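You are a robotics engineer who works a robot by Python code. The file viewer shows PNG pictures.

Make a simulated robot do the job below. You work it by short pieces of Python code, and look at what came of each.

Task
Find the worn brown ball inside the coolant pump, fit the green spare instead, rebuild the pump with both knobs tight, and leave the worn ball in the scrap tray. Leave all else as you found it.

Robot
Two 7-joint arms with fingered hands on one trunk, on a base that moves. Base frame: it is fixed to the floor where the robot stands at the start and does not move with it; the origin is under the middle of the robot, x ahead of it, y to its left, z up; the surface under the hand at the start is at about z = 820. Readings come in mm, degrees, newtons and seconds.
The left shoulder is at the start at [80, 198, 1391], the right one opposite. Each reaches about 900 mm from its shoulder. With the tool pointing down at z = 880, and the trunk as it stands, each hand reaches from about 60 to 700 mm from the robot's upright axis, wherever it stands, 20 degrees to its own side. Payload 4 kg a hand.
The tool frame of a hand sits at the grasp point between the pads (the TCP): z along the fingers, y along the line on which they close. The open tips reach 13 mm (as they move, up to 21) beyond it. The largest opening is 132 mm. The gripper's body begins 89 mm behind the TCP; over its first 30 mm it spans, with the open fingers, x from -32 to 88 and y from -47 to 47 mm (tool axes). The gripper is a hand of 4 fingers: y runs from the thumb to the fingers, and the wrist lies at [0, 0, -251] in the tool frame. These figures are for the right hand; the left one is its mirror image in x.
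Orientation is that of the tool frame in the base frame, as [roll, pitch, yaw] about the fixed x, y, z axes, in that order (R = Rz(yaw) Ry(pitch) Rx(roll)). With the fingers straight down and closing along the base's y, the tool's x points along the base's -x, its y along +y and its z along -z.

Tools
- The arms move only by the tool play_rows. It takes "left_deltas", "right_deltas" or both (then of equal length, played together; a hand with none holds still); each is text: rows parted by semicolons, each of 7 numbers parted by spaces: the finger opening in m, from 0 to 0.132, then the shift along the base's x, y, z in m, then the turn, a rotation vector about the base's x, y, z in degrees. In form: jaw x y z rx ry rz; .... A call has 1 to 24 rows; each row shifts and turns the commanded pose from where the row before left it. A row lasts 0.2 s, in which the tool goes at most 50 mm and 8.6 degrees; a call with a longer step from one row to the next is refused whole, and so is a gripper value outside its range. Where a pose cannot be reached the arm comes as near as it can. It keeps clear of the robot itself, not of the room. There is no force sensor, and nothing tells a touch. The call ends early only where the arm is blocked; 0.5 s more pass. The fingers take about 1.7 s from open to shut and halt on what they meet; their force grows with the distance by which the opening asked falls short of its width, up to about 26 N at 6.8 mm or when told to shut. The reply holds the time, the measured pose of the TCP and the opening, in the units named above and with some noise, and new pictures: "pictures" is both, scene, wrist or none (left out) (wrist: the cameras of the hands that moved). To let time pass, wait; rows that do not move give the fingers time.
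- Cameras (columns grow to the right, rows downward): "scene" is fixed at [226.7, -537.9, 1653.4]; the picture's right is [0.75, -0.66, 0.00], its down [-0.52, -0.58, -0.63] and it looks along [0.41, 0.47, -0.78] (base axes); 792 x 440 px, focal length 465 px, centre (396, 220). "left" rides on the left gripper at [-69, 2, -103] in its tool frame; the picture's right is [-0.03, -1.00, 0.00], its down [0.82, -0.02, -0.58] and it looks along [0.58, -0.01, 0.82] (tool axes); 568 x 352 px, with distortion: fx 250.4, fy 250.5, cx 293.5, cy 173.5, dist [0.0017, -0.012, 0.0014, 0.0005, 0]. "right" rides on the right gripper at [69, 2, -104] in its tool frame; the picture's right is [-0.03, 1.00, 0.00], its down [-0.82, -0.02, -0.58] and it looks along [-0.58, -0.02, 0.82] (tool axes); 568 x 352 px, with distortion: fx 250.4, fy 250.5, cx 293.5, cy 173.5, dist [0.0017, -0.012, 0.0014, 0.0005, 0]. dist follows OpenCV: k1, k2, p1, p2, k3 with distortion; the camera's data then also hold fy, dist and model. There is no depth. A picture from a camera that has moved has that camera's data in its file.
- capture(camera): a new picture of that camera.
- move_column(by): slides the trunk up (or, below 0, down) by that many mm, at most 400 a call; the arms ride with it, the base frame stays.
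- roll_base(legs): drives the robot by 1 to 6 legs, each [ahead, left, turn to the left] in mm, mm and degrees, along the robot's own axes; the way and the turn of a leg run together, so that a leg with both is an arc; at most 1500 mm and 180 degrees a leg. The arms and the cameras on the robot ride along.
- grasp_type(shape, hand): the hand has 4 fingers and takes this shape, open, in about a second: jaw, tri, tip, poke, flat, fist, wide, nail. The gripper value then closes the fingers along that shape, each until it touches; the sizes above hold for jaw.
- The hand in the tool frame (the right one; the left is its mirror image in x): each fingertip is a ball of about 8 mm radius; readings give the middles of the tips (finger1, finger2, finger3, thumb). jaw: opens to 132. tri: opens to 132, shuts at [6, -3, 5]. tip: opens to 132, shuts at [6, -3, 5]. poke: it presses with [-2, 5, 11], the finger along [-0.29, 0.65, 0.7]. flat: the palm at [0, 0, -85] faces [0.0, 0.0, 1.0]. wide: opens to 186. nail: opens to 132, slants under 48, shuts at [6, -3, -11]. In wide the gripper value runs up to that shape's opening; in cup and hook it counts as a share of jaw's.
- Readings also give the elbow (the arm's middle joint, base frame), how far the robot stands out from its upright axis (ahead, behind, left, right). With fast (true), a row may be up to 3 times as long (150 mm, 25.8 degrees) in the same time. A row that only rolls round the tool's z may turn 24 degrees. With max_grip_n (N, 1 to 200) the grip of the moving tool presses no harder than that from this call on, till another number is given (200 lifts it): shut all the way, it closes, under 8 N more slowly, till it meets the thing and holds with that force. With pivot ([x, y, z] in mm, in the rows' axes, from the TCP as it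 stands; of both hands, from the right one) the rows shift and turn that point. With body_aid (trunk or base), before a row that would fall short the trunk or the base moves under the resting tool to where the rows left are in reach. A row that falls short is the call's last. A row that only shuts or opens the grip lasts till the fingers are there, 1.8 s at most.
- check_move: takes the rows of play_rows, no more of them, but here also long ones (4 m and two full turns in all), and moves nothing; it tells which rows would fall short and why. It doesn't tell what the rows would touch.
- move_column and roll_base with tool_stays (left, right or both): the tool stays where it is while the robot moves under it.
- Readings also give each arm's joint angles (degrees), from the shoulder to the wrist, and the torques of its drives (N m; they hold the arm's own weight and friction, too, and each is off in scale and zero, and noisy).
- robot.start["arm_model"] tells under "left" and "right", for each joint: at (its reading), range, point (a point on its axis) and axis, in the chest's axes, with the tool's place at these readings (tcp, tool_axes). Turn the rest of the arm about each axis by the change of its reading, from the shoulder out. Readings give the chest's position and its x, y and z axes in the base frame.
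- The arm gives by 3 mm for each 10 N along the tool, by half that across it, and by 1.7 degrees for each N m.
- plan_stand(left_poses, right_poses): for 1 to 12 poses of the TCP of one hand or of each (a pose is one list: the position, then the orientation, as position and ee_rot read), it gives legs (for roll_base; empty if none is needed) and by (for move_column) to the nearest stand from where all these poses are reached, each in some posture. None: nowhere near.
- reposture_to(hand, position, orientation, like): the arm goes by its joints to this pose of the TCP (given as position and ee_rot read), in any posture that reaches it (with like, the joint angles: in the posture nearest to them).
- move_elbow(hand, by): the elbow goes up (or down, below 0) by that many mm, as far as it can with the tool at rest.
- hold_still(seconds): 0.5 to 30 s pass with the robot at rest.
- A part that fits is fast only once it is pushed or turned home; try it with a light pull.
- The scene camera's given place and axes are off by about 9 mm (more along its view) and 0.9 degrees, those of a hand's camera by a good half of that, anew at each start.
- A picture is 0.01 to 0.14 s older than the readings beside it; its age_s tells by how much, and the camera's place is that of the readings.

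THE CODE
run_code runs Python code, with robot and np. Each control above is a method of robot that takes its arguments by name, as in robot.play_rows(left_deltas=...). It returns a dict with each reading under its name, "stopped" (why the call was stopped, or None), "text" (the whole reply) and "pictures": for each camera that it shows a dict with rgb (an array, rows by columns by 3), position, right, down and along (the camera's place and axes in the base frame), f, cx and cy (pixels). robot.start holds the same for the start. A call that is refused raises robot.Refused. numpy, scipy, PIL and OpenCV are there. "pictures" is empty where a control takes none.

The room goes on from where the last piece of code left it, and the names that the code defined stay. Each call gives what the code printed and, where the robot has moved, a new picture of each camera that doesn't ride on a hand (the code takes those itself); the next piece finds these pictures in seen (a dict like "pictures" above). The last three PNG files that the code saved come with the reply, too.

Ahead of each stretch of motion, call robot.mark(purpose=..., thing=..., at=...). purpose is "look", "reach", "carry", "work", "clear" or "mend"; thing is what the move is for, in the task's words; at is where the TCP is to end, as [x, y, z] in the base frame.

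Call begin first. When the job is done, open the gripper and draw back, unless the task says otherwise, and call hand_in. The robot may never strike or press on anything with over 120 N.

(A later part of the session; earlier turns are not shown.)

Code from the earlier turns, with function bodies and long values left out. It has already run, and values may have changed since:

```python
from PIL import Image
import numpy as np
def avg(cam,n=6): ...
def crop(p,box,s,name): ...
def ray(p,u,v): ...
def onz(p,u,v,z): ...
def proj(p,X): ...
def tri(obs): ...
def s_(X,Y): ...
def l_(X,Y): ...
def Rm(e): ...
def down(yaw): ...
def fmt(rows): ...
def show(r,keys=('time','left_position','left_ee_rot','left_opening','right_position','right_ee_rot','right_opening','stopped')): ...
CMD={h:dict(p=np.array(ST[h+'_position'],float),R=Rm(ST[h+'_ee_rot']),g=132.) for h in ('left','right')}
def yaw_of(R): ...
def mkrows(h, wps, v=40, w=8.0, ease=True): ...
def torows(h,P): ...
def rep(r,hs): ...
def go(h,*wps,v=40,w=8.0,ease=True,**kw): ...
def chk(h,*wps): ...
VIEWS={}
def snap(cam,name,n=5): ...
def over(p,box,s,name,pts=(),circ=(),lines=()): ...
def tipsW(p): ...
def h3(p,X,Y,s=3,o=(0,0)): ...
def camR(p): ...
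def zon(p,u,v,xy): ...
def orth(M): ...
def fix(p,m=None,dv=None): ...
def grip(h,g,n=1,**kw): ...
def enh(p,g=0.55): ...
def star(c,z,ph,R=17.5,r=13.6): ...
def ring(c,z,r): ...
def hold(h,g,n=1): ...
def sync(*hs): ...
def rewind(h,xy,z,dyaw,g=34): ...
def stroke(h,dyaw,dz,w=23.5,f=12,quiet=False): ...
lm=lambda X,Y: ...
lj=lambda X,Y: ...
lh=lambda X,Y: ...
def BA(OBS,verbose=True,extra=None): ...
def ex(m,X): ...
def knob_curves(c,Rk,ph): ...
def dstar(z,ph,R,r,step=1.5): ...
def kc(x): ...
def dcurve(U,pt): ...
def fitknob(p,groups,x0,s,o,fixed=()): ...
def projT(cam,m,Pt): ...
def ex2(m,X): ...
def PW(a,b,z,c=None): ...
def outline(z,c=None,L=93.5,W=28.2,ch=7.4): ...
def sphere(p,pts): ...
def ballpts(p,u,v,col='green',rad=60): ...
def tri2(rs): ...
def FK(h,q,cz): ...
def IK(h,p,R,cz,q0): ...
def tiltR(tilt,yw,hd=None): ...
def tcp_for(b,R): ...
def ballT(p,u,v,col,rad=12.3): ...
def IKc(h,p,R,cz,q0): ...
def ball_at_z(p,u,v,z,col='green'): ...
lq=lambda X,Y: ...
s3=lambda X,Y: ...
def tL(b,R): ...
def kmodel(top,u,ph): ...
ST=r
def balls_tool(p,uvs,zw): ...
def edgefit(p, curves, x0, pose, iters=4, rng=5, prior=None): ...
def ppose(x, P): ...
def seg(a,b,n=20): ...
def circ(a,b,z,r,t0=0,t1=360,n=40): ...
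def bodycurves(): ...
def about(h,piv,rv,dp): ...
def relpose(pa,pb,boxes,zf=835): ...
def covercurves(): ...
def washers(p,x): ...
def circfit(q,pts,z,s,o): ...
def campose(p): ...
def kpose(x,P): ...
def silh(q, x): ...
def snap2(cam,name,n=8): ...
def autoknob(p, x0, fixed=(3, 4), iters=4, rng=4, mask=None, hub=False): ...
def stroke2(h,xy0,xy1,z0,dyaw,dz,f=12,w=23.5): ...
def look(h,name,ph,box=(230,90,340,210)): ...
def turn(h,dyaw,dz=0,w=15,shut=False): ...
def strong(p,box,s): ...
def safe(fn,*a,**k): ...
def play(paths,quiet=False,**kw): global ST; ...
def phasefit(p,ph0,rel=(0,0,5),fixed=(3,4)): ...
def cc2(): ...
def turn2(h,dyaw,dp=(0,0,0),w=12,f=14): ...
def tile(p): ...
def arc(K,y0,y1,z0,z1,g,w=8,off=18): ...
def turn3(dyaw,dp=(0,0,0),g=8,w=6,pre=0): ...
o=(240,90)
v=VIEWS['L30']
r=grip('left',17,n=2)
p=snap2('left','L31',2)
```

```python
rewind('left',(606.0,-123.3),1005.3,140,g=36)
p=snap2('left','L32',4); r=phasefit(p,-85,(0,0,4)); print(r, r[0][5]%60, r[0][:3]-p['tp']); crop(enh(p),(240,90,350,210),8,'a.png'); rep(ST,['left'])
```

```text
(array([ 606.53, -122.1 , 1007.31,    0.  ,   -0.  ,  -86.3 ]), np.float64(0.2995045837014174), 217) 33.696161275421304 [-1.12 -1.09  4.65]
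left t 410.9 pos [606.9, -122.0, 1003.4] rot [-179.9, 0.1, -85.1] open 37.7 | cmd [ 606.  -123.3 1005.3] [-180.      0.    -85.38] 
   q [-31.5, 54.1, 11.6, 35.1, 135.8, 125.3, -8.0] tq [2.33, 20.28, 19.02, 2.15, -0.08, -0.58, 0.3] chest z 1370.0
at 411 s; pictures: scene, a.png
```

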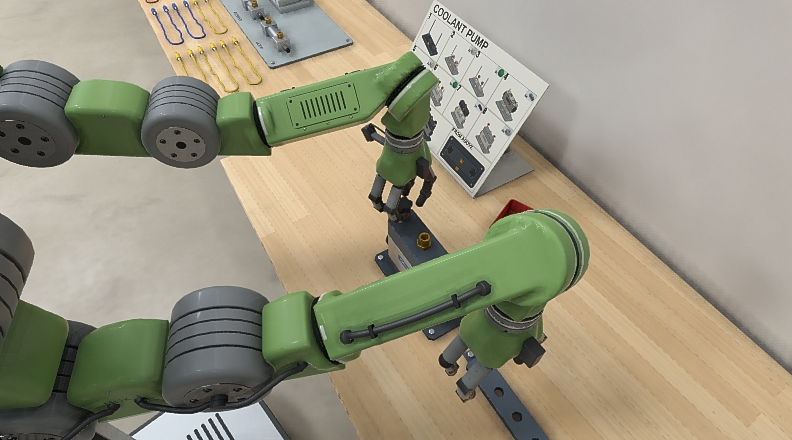

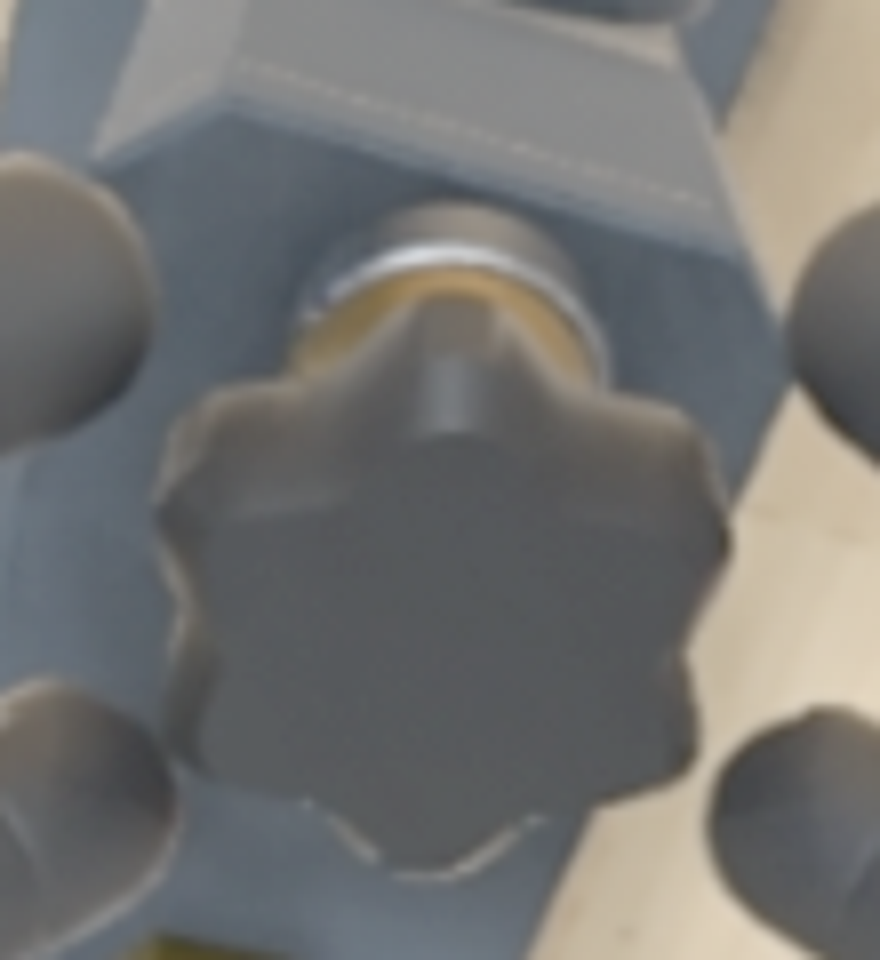

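```python
c=CMD['left']['p']+[-0.7,-0.4,0]
play({'left':[(c,CMD['left']['R'],36),(c,CMD['left']['R'],8),(c,CMD['left']['R'],8)]},max_grip_n=200,quiet=True)
r=turn3(-45,(0.2,0,-2.2))
p=snap2('left','L33',3); crop(enh(p,0.45),(240,90,350,210),8,'a.png')
```

```text
left t 415.2 pos [601.7, -124.3, 1001.9] rot [-179.8, -0.5, -127.9] open 9.7 | cmd [ 605.5 -123.7 1003.1] [ 180.      0.   -130.38] 
   q [-31.6, 51.7, 17.0, 31.2, 137.5, 123.7, -49.7] tq [4.42, 24.39, 24.31, 5.15, -1.58, -3.48, -0.67] chest z 1369.8
[[-17.7, 16.7, 4.1], [18.7, 1.9, 2.4], [18.6, -10.5, 3.4], [-27.7, -4.5, 1.0]]
at 415 s; pictures: scene, a.png
```

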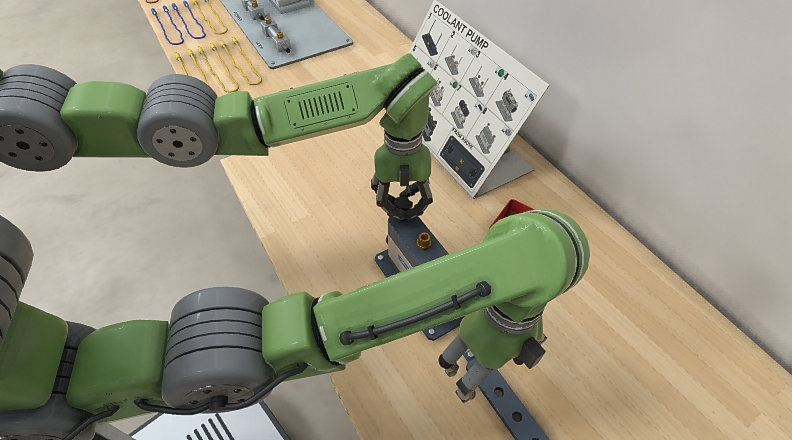

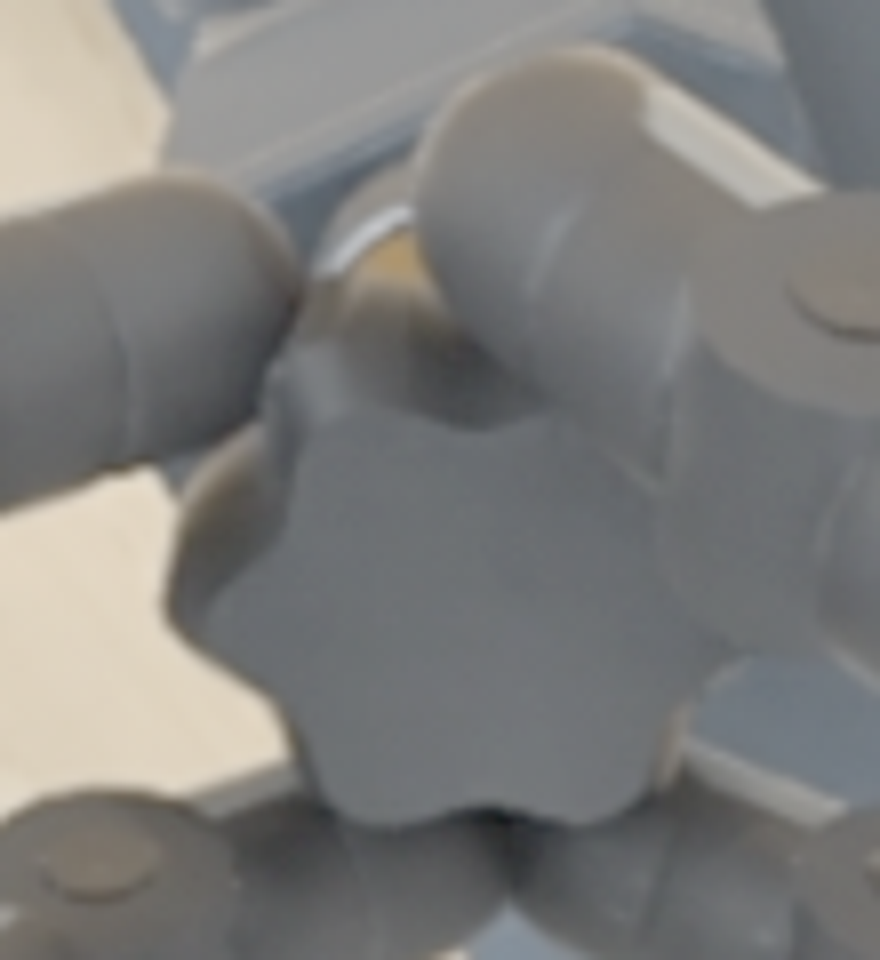

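```python
v=VIEWS['L33']; r=fitknob(v,[((0,),[(210,620),(285,535),(310,440),(360,408),(480,432),(550,410),(295,740),(665,740)]),((1,),[(165,605),(200,655),(270,700),(330,812),(390,826),(490,808),(590,825),(680,740),(700,690)])],[*(v['tp']+[0,0,7]),0,0,-94],8,o,fixed=(3,4)); print(r,r[0][5]%60)
r=grip('left',17,n=2); print(r['left_fingertips'])
r=grip('left',44); print(r['left_fingertips'])
p=snap2('left','L34',4); r=phasefit(p,-94,(0,0,6)); print(r, r[0][5]%60, r[0][:3]-p['tp']); crop(enh(p),(240,90,350,210),8,'a.png')
```

```text
(array([ 605.23, -122.48, 1008.41,   -0.  ,    0.  ,  -95.34]), np.float64(0.5074909036864624)) 24.660502142392502
left t 416.7 pos [606.9, -120.9, 1005.5] rot [-179.4, 0.0, -130.1] open 19.2 | cmd [ 605.5 -123.7 1003.1] [ 180.      0.   -130.38] 
   q [-31.6, 52.0, 17.1, 30.8, 137.1, 123.3, -51.7] tq [2.34, 20.84, 18.78, 2.51, -0.17, -1.14, 0.23] chest z 1370.5
[[-17.6, 16.1, 5.5], [18.3, 26.4, 6.4], [17.8, -18.8, 5.4], [-17.7, -16.9, 5.1]]
left t 418.7 pos [607.4, -122.8, 1002.6] rot [-179.7, 0.2, -130.2] open 42.9 | cmd [ 605.5 -123.7 1003.1] [ 180.      0.   -130.38] 
   q [-31.6, 52.1, 16.8, 30.7, 137.2, 122.9, -51.6] tq [2.58, 20.48, 19.47, 2.44, -0.11, -0.49, 0.17] chest z 1371.1
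[[-17.9, 30.3, 5.3], [18.5, 29.6, 6.2], [18.6, -29.9, 4.7], [-17.8, -29.7, 6.2]]
(array([ 606.  , -121.15, 1008.99,    0.  ,   -0.  ,  -94.28]), np.float64(0.1710324828940497), 216) 25.722827452264653 [-0.74  0.8   6.79]
at 419 s; pictures: scene, a.png
```

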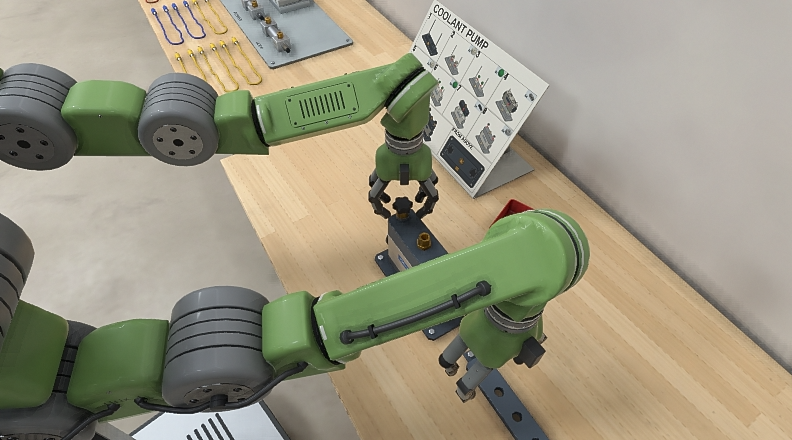

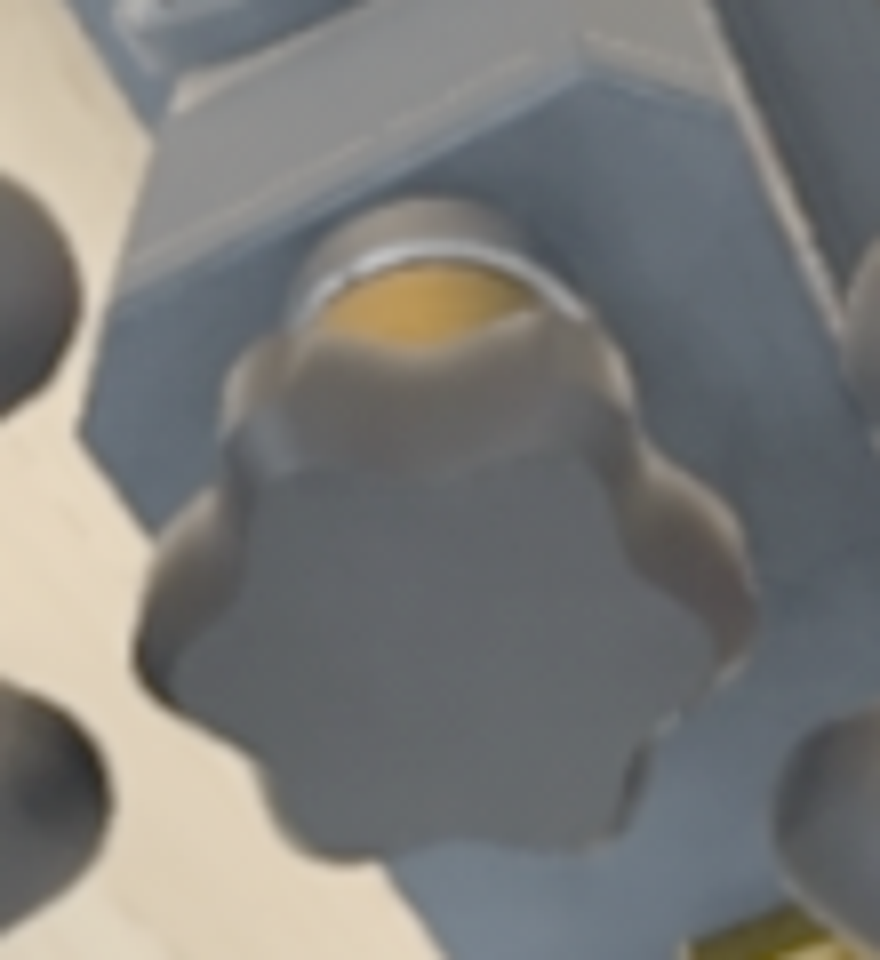

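```python
go('left',dict(p=[605.3,-123.2,1005.2],dyaw=44,g=34),w=22,quiet=True)
p=snap2('left','L35',3); r=phasefit(p,-94,(0,0,5)); print(r, r[0][5]%60, r[0][:3]-p['tp'])
d=np.clip((r[0][:3]-p['tp'])[:2]*0.7,-1.5,1.5); c=CMD['left']['p']+[*d,0]
play({'left':[(c,CMD['left']['R'],34),(c,CMD['left']['R'],7),(c,CMD['left']['R'],7)]},max_grip_n=200,quiet=True)
r=turn3(-36,(0,0,-2.0),g=7)
p=snap2('left','L36',3); crop(enh(p,0.45),(240,90,350,210),8,'a.png')
```

```text
(array([ 607.9 , -121.11, 1008.26,   -0.  ,   -0.  ,  -94.89]), np.float64(0.34465853151875164), 195) 25.113136315563267 [-0.62  0.05  4.29]
left t 423.3 pos [603.0, -123.5, 1001.6] rot [179.7, -0.5, -120.3] open 11.2 | cmd [ 604.87 -123.17 1003.2 ] [ 180.      0.   -122.38] 
   q [-31.5, 51.3, 16.6, 32.4, 136.9, 124.9, -42.7] tq [4.66, 24.16, 24.12, 4.45, -1.41, -2.26, -0.48] chest z 1369.8
[[-17.9, 14.4, 3.7], [18.1, 0.4, 0.7], [17.8, -11.9, 2.6], [-25.0, -3.4, -0.3]]
at 423 s; pictures: scene, a.png
```

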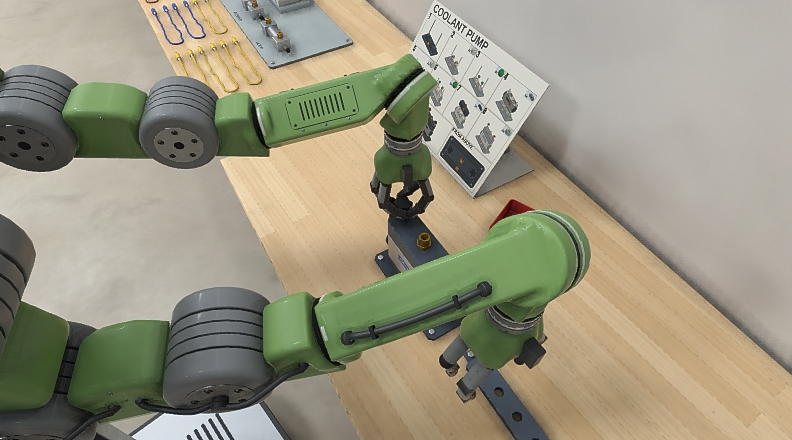

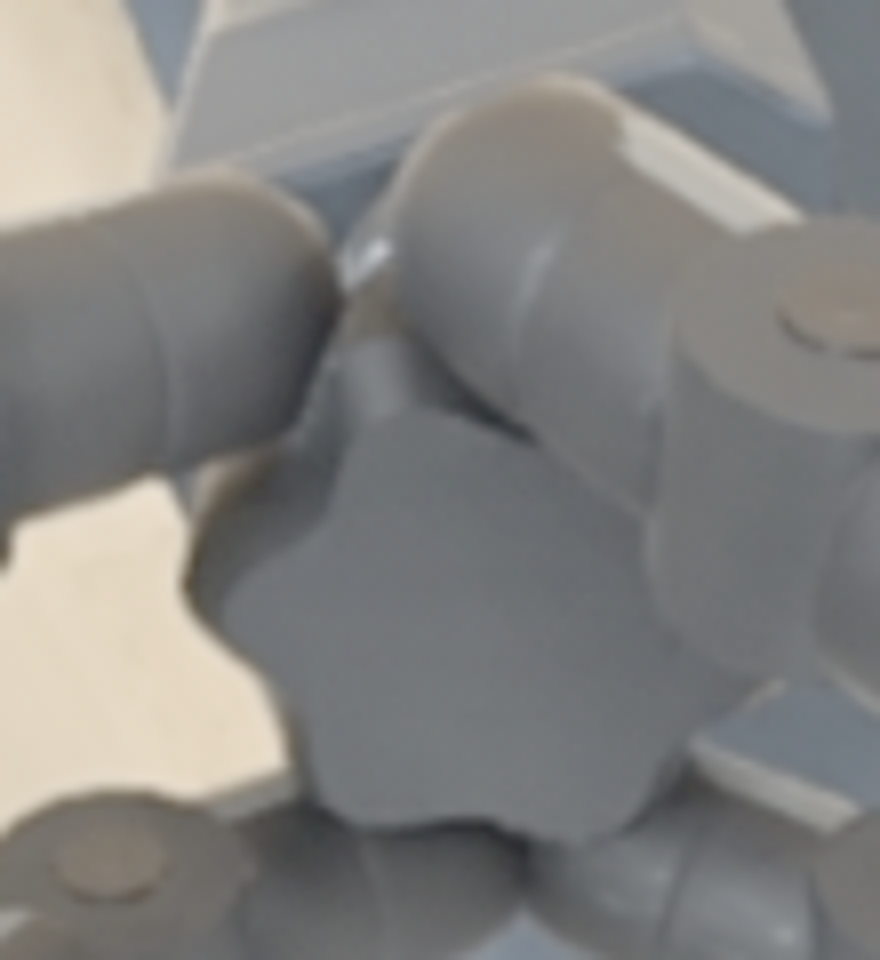

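```python
v=VIEWS['L36']; r=fitknob(v,[((0,),[(222,610),(260,568),(325,520),(352,440),(410,407),(305,720),(312,780)]),((1,),[(182,585),(215,638),(265,685),(290,770),(370,826),(470,820),(570,843),(640,810),(690,738),(780,680)])],[*(v['tp']+[0,0,7]),0,0,-95],8,o,fixed=(3,4)); print(r,r[0][5]%60)
over(enh(fix(v),0.45),(240,90,350,210),8,'a.png',lines=kc(r[0])[:2])
```

```text
(array([ 605.67, -122.7 , 1008.81,   -0.  ,    0.  ,  -95.03]), np.float64(0.456506646536093)) 24.970766748028552
at 423 s; pictures: a.png
```

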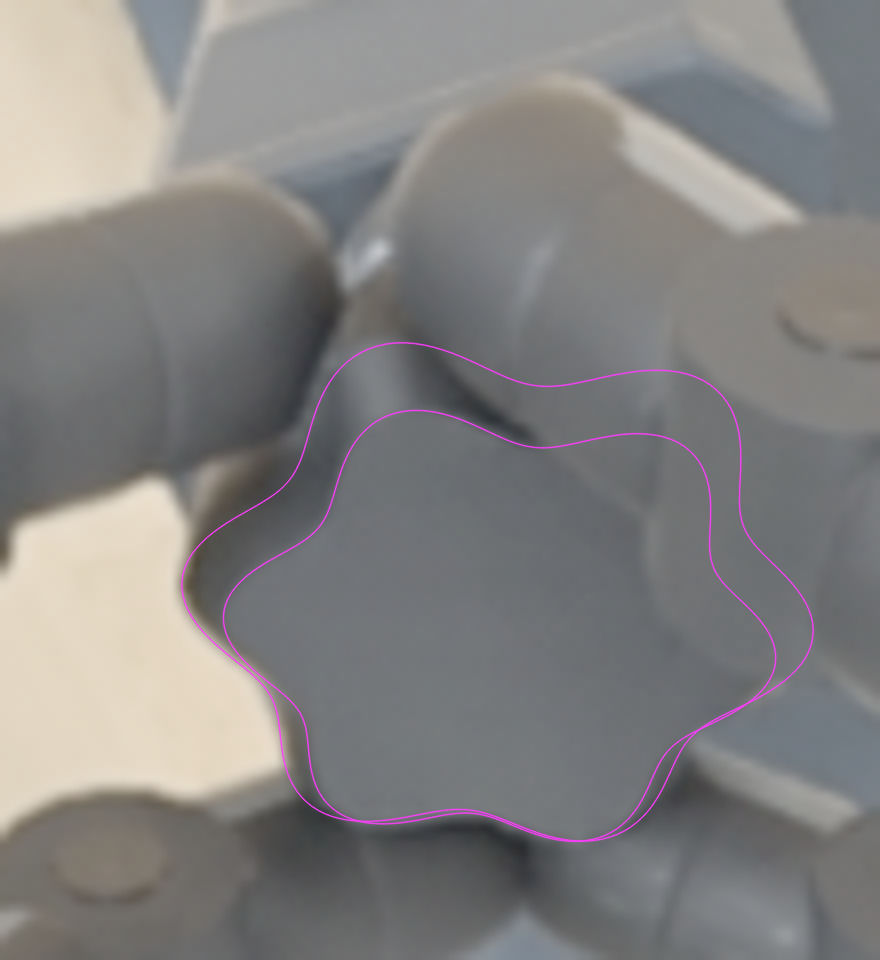

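```python
robot.mark(purpose="clear",thing="left knob",at=[540,60,1080])
r=grip('left',17,quiet=True); print(r['left_fingertips'],r['left_position'])
r=grip('left',46,quiet=True); print(r['left_fingertips'],r['left_position'])
c=CMD['left']['p'].copy()
p=snap2('left','L37',3); r=phasefit(p,-95,(0,0,6)); print(r, r[0][5]%60)
go('left',dict(p=[c[0],c[1],1040],g=52,v=18),dict(p=[590,-60,1070],R=down(-110),g=62),dict(p=[540,60,1080],R=down(-85),g=80),v=35,w=7.5)
p=snap2('left','L38',5); crop(enh(p,0.7),(0,0,568,352),2,'a.png')
s=snap('scene','S9',4); crop(s,(0,0,792,440),2,'b.png')
```

```text
[[-16.4, 17.3, 6.1], [17.6, 38.3, 7.2], [17.7, -18.7, 5.0], [-11.8, -34.6, 7.7]] [605.1, -121.8, 1006.0]
[[-18.1, 31.7, 5.2], [17.8, 31.0, 6.7], [17.7, -30.7, 4.9], [-19.2, -32.1, 4.8]] [606.0, -121.0, 1002.4]
(array([ 606.93, -122.15, 1009.23,    0.  ,   -0.  ,  -94.26]), np.float64(0.25158507470785946), 225) 25.74490738382798
left t 429.1 pos [539.2, 63.9, 1079.4] rot [-179.6, 0.0, -84.8] open 78.1 | cmd [ 540.   60. 1080.] [180.   0. -85.] 
   q [-16.5, 2.8, 73.3, 39.0, 115.6, 152.9, -43.0] tq [1.84, 13.74, 19.57, 1.8, -0.17, -0.4, 0.13] chest z 1409.7
at 429 s; pictures: scene, a.png, b.png
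```

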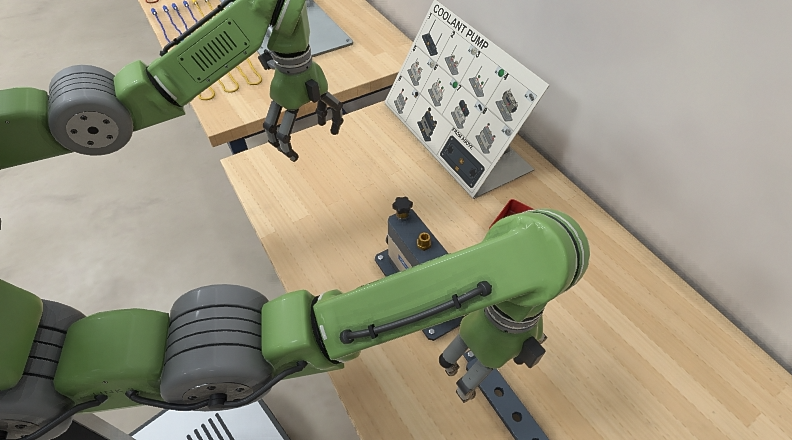

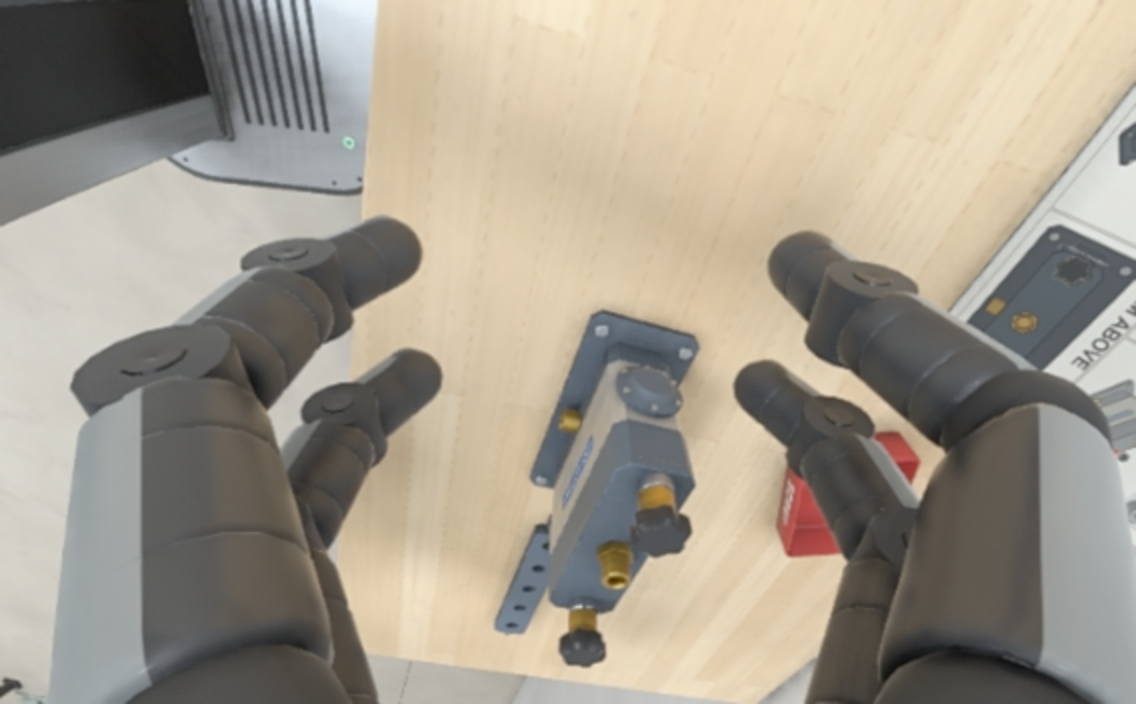

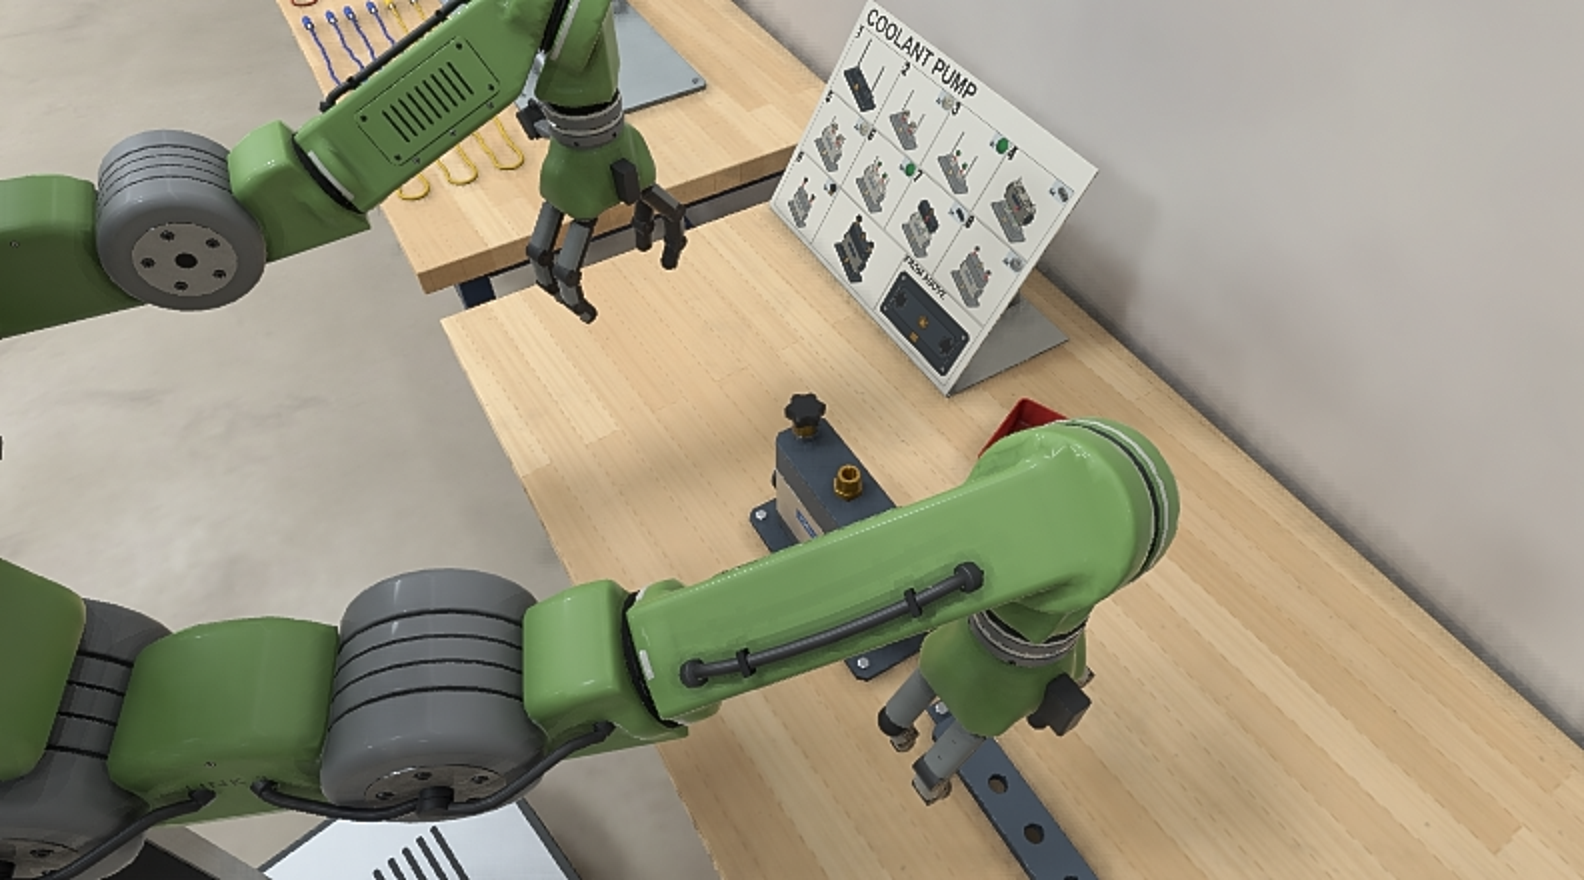

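```python
p=snap2('left','L39',10); crop(enh(p,0.7),(240,150,370,345),6,'a.png')
pr=snap2('right','Rend',5); crop(enh(pr,0.7),(0,0,568,352),2,'b.png')
a=robot.start['pictures']['scene']['rgb']; b=VIEWS['S9']['rgb']
Image.fromarray(np.vstack([a,b])).resize((1188,1320),Image.BICUBIC).save('c.png')
```

```text
at 429 s; pictures: a.png, b.png, c.png
```

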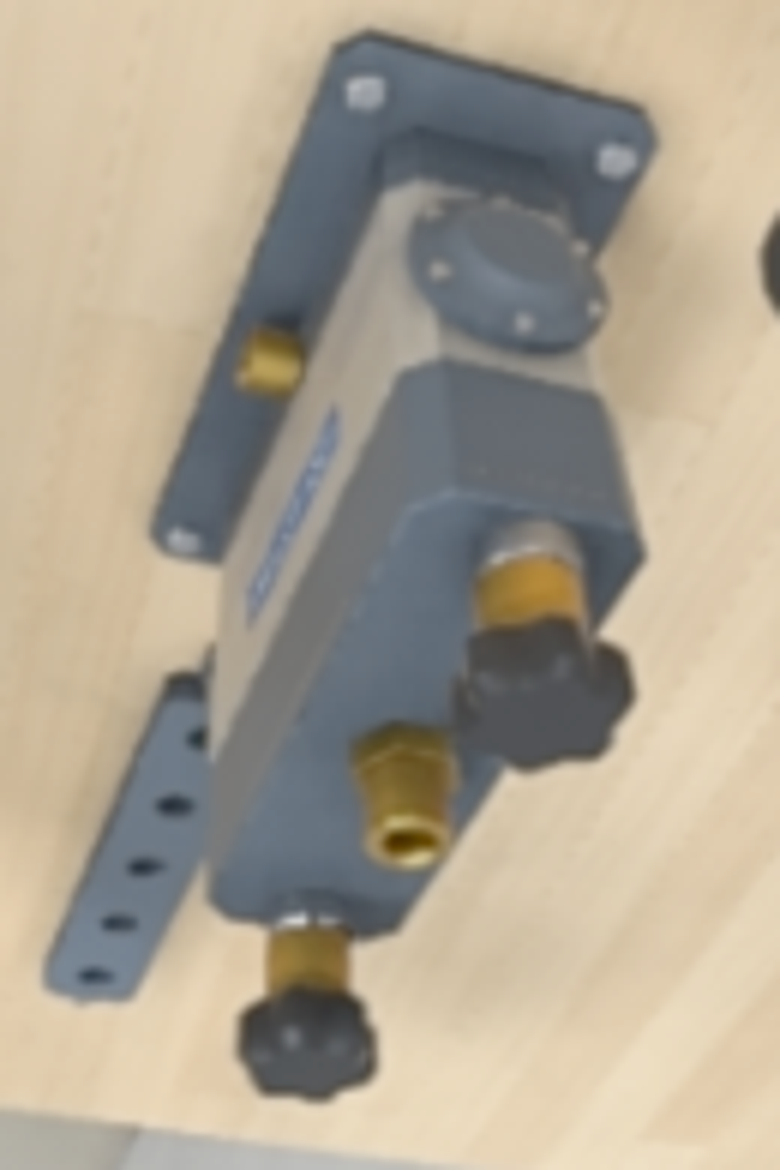

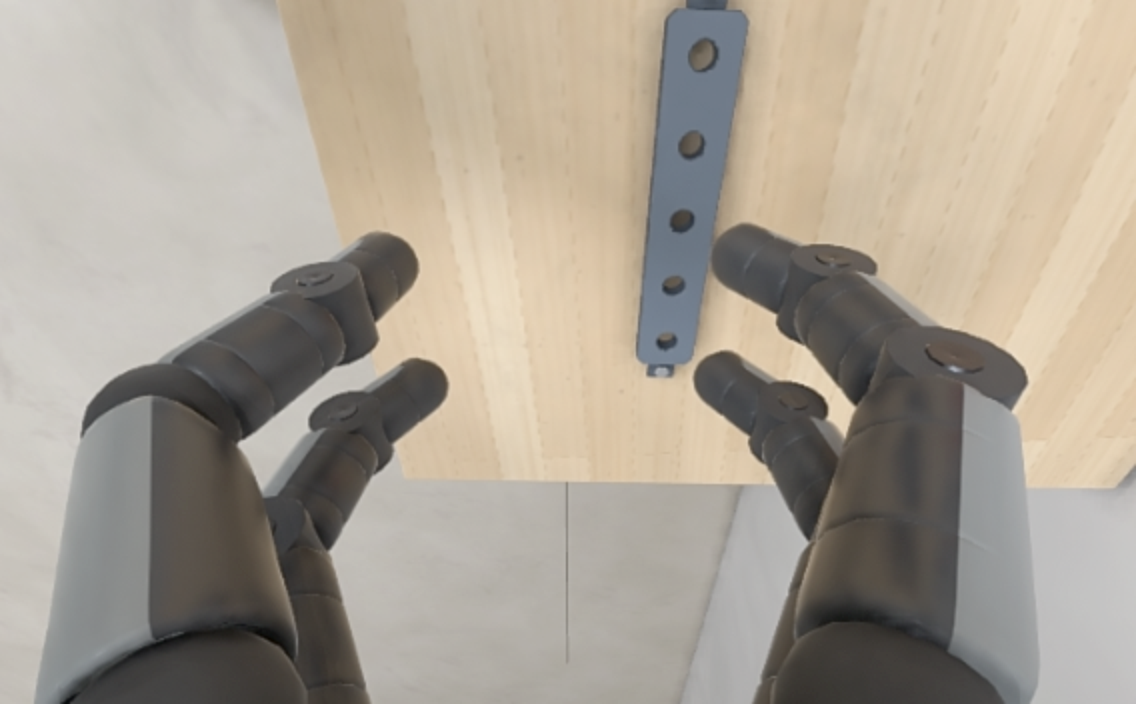

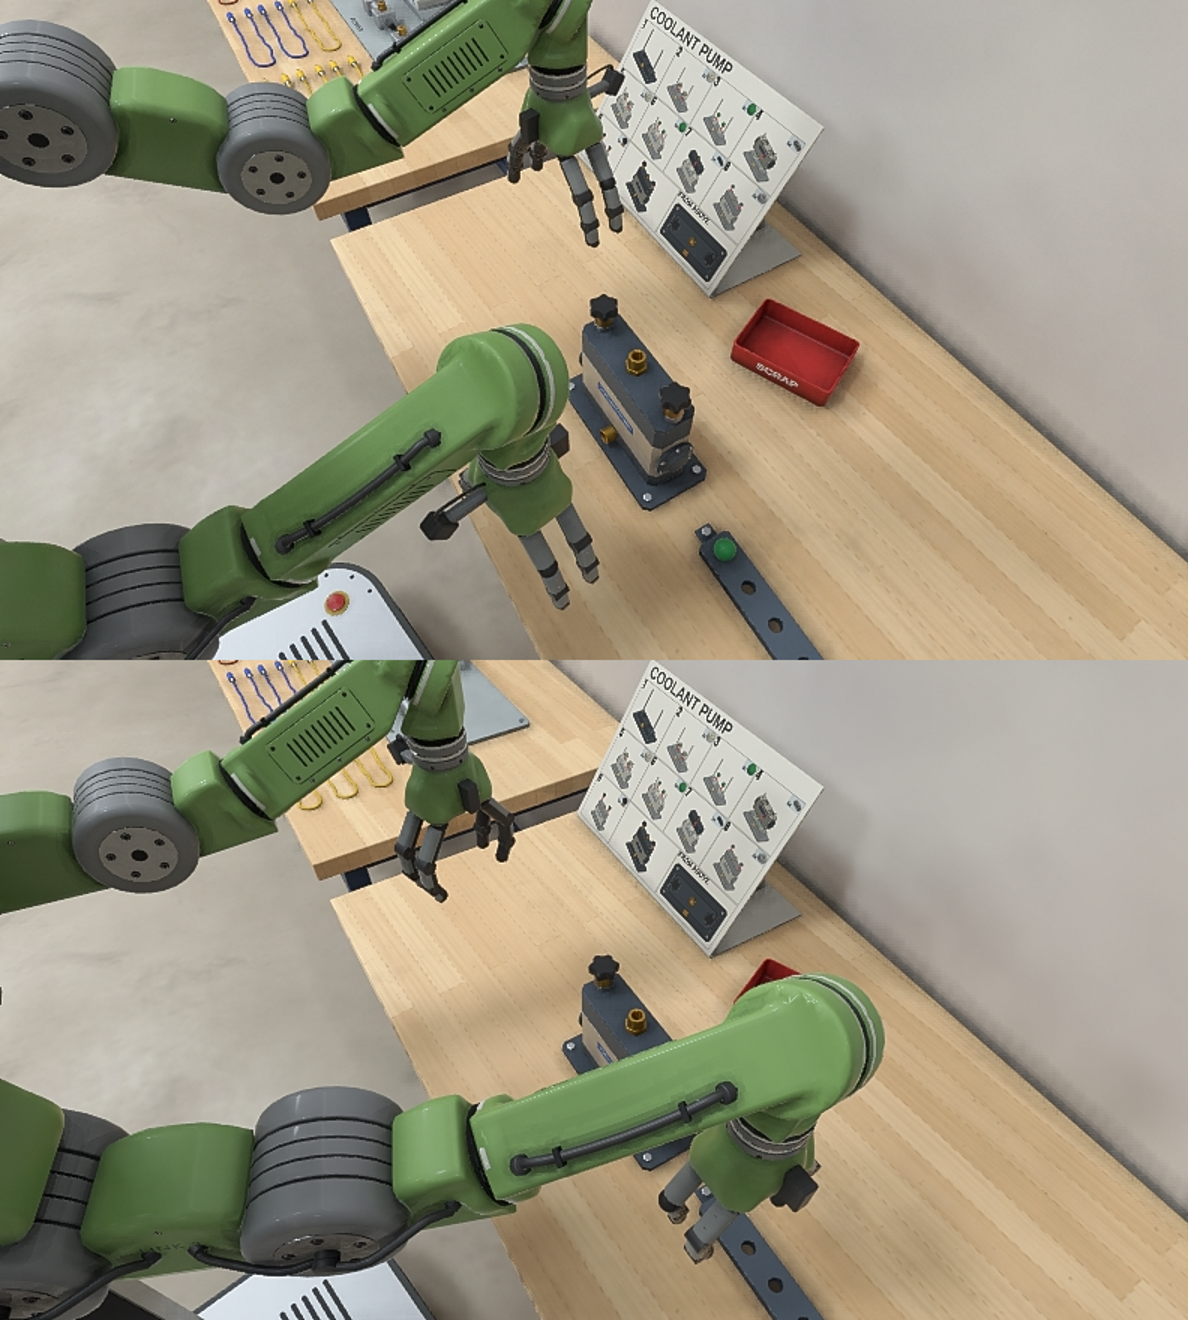

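```python
print(ST['right_position'],ST['right_ee_rot'],ST['right_joint angles'])
CMD['right']['R']=Rm([180,-0.8,81.7]); CMD['right']['p']=CMD['right']['p']+[-1.5,0.3,0.5]
robot.mark(purpose="reach",thing="right knob",at=[578.6,-271,1003.6])
go('right',dict(p=[560,-300,1052],R=down(104),g=52),dict(p=[578.6,-271,1036],R=down(109),g=46,v=20),dict(p=[578.6,-271,1003.8],g=40,v=12),v=35,w=7.5)
p=snap2('right','R40',4); r=phasefit(p,109,(0,0,4)); print(r, r[0][5]%60, r[0][:3]-p['tp']); crop(enh(p),(230,90,340,210),8,'a.png')
```

```text
[478.5, -429.8, 1050.9] [-179.4, -0.7, 81.7] [31.1, -3.0, 75.0, 39.8, 120.7, 147.5, 97.8]
right t 431.5 pos [577.7, -269.3, 1005.4] rot [-179.6, 0.2, 108.9] open 40.6 | cmd [ 578.6 -271.  1003.8] [180.   0. 109.] 
   q [8.3, 9.5, 55.6, 41.6, 128.6, 136.1, 101.8] tq [0.45, 11.77, 10.14, 8.8, -0.03, -0.02, -0.02] chest z 1409.6
(array([ 578.69, -271.55, 1007.37,   -0.  ,    0.  ,  109.61]), np.float64(0.18546211610348828), 220) 49.6092641956712 [ 0.04 -2.71  2.06]
at 432 s; pictures: scene, a.png
```

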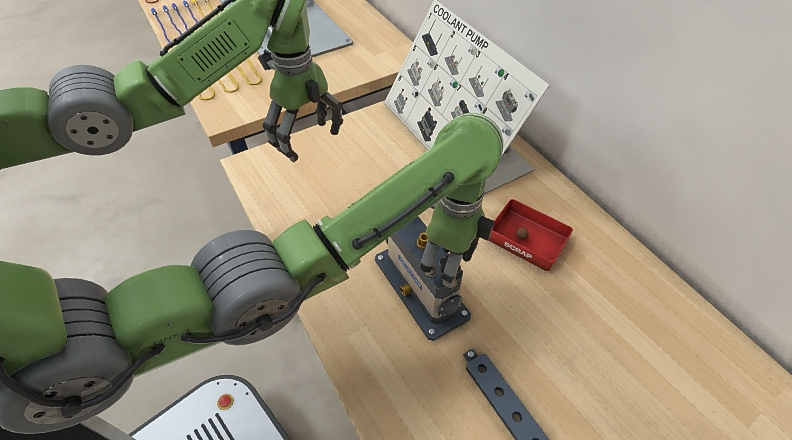

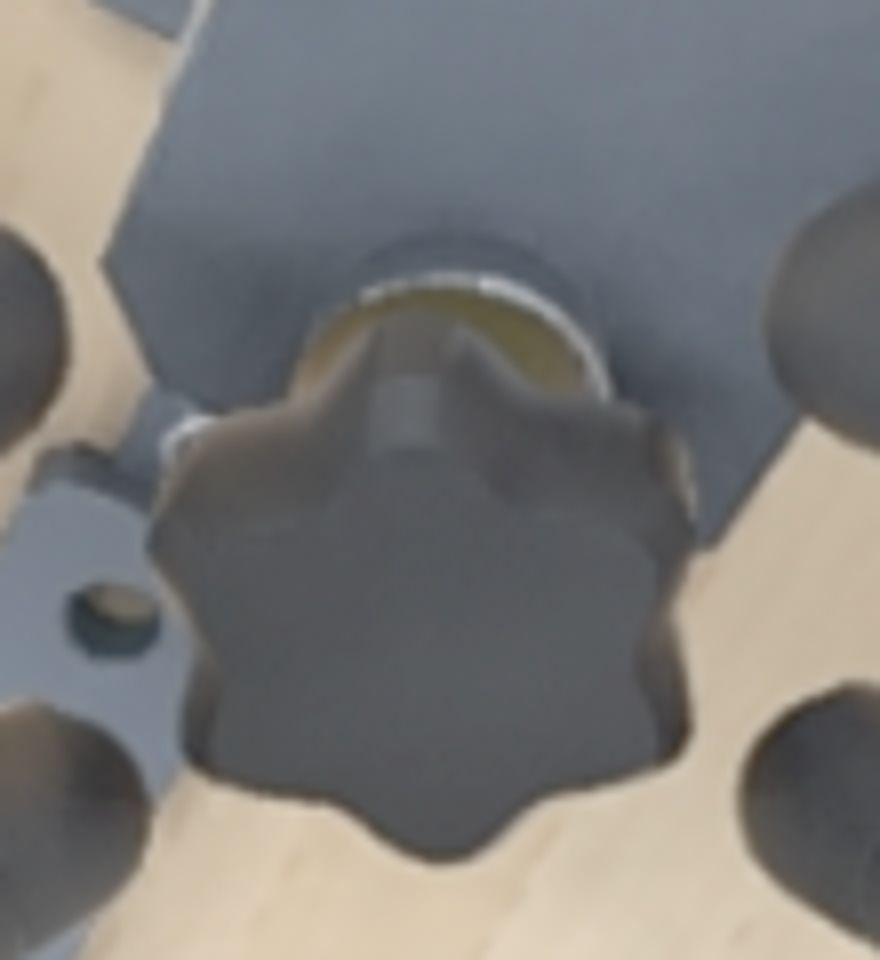

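```python
robot.mark(purpose="work",thing="right knob",at=[578.6,-272.6,1001.5])
c=CMD['right']['p']+[0,-1.6,-0.6]; R=CMD['right']['R']
play({'right':[(c,R,40),(c,R,8),(c,R,8)]},max_grip_n=200,quiet=True)
P=[(a,b,8) for a,b,_ in mkrows('right',[dict(p=c+[0,0,-1.8],dyaw=-30)],w=6)]
r=play({'right':P},max_grip_n=200); print(r['right_fingertips'])
p=snap2('right','R41',3); crop(enh(p,0.45),(230,90,340,210),8,'a.png')
```

```text
right t 435.5 pos [578.6, -274.2, 1003.0] rot [-179.3, -0.5, 81.4] open 15.2 | cmd [ 578.6 -272.6 1001.4] [180.   0.  79.] 
   q [9.1, 11.3, 50.2, 46.8, 127.1, 139.3, 126.4] tq [0.34, 12.83, 10.24, 9.54, -0.29, 1.48, 0.67] chest z 1409.3
[[18.1, 15.9, 4.8], [-17.0, 9.3, 3.5], [-18.1, -7.5, 3.9], [19.2, -16.7, 5.1]]
at 435 s; pictures: scene, a.png
```

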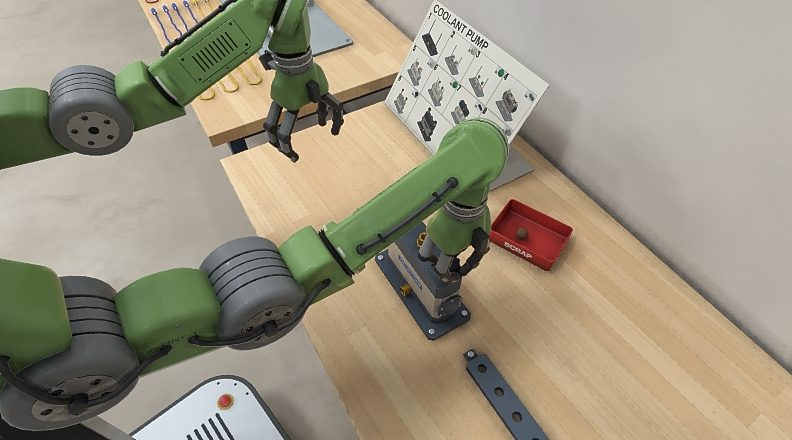

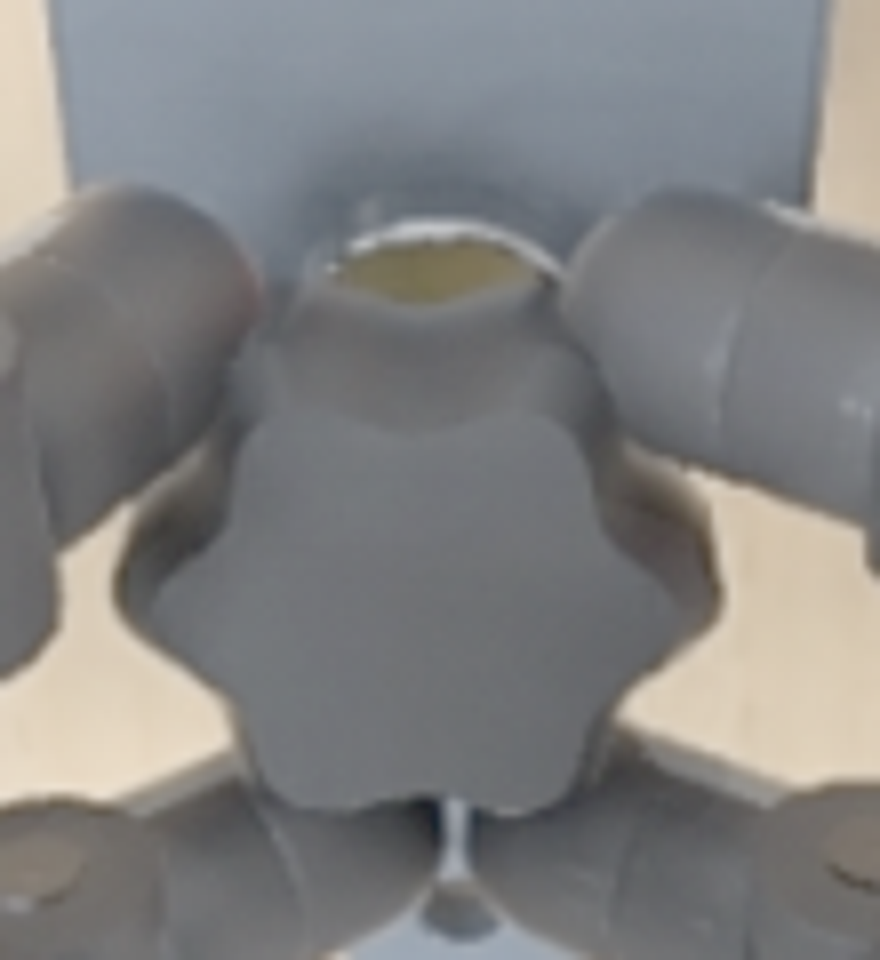

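```python
robot.mark(purpose="clear",thing="right knob",at=[440,-430,1040])
r=grip('right',18,quiet=True); r=grip('right',46,quiet=True); print(r['right_fingertips'],r['right_position'])
p=snap2('right','R42',3); r=phasefit(p,109,(0,0,5)); print(r, r[0][5]%60)
c=CMD['right']['p'].copy()
go('right',dict(p=[c[0],c[1],1038],g=52,v=18),dict(p=[530,-320,1050],R=down(90),g=64),dict(p=[420,-400,1020],R=down(110),g=80),v=35,w=7.5)
s=snap('scene','S10',4); crop(s,(0,0,792,440),2,'b.png')
p=snap2('left','L40',6); crop(enh(p,0.7),(240,150,370,345),5,'a.png')
```

```text
[[18.9, 30.5, 5.1], [-18.5, 30.7, 5.3], [-18.3, -30.6, 5.6], [17.2, -30.4, 4.7]] [577.9, -271.7, 1003.4]
(array([ 577.22, -271.83, 1007.79,    0.  ,    0.  ,  110.1 ]), np.float64(0.23914973598712963), 240) 50.100347786770826
right t 440.4 pos [417.4, -399.8, 1023.3] rot [-179.5, 0.1, 110.0] open 78.5 | cmd [ 420. -400. 1020.] [180.   0. 110.] 
   q [31.2, -24.7, 82.5, 53.2, 122.3, 144.4, 71.6] tq [-0.62, 7.37, 9.61, 7.57, -0.1, 0.09, -0.02] chest z 1412.5
at 440 s; pictures: scene, b.png, a.png
```

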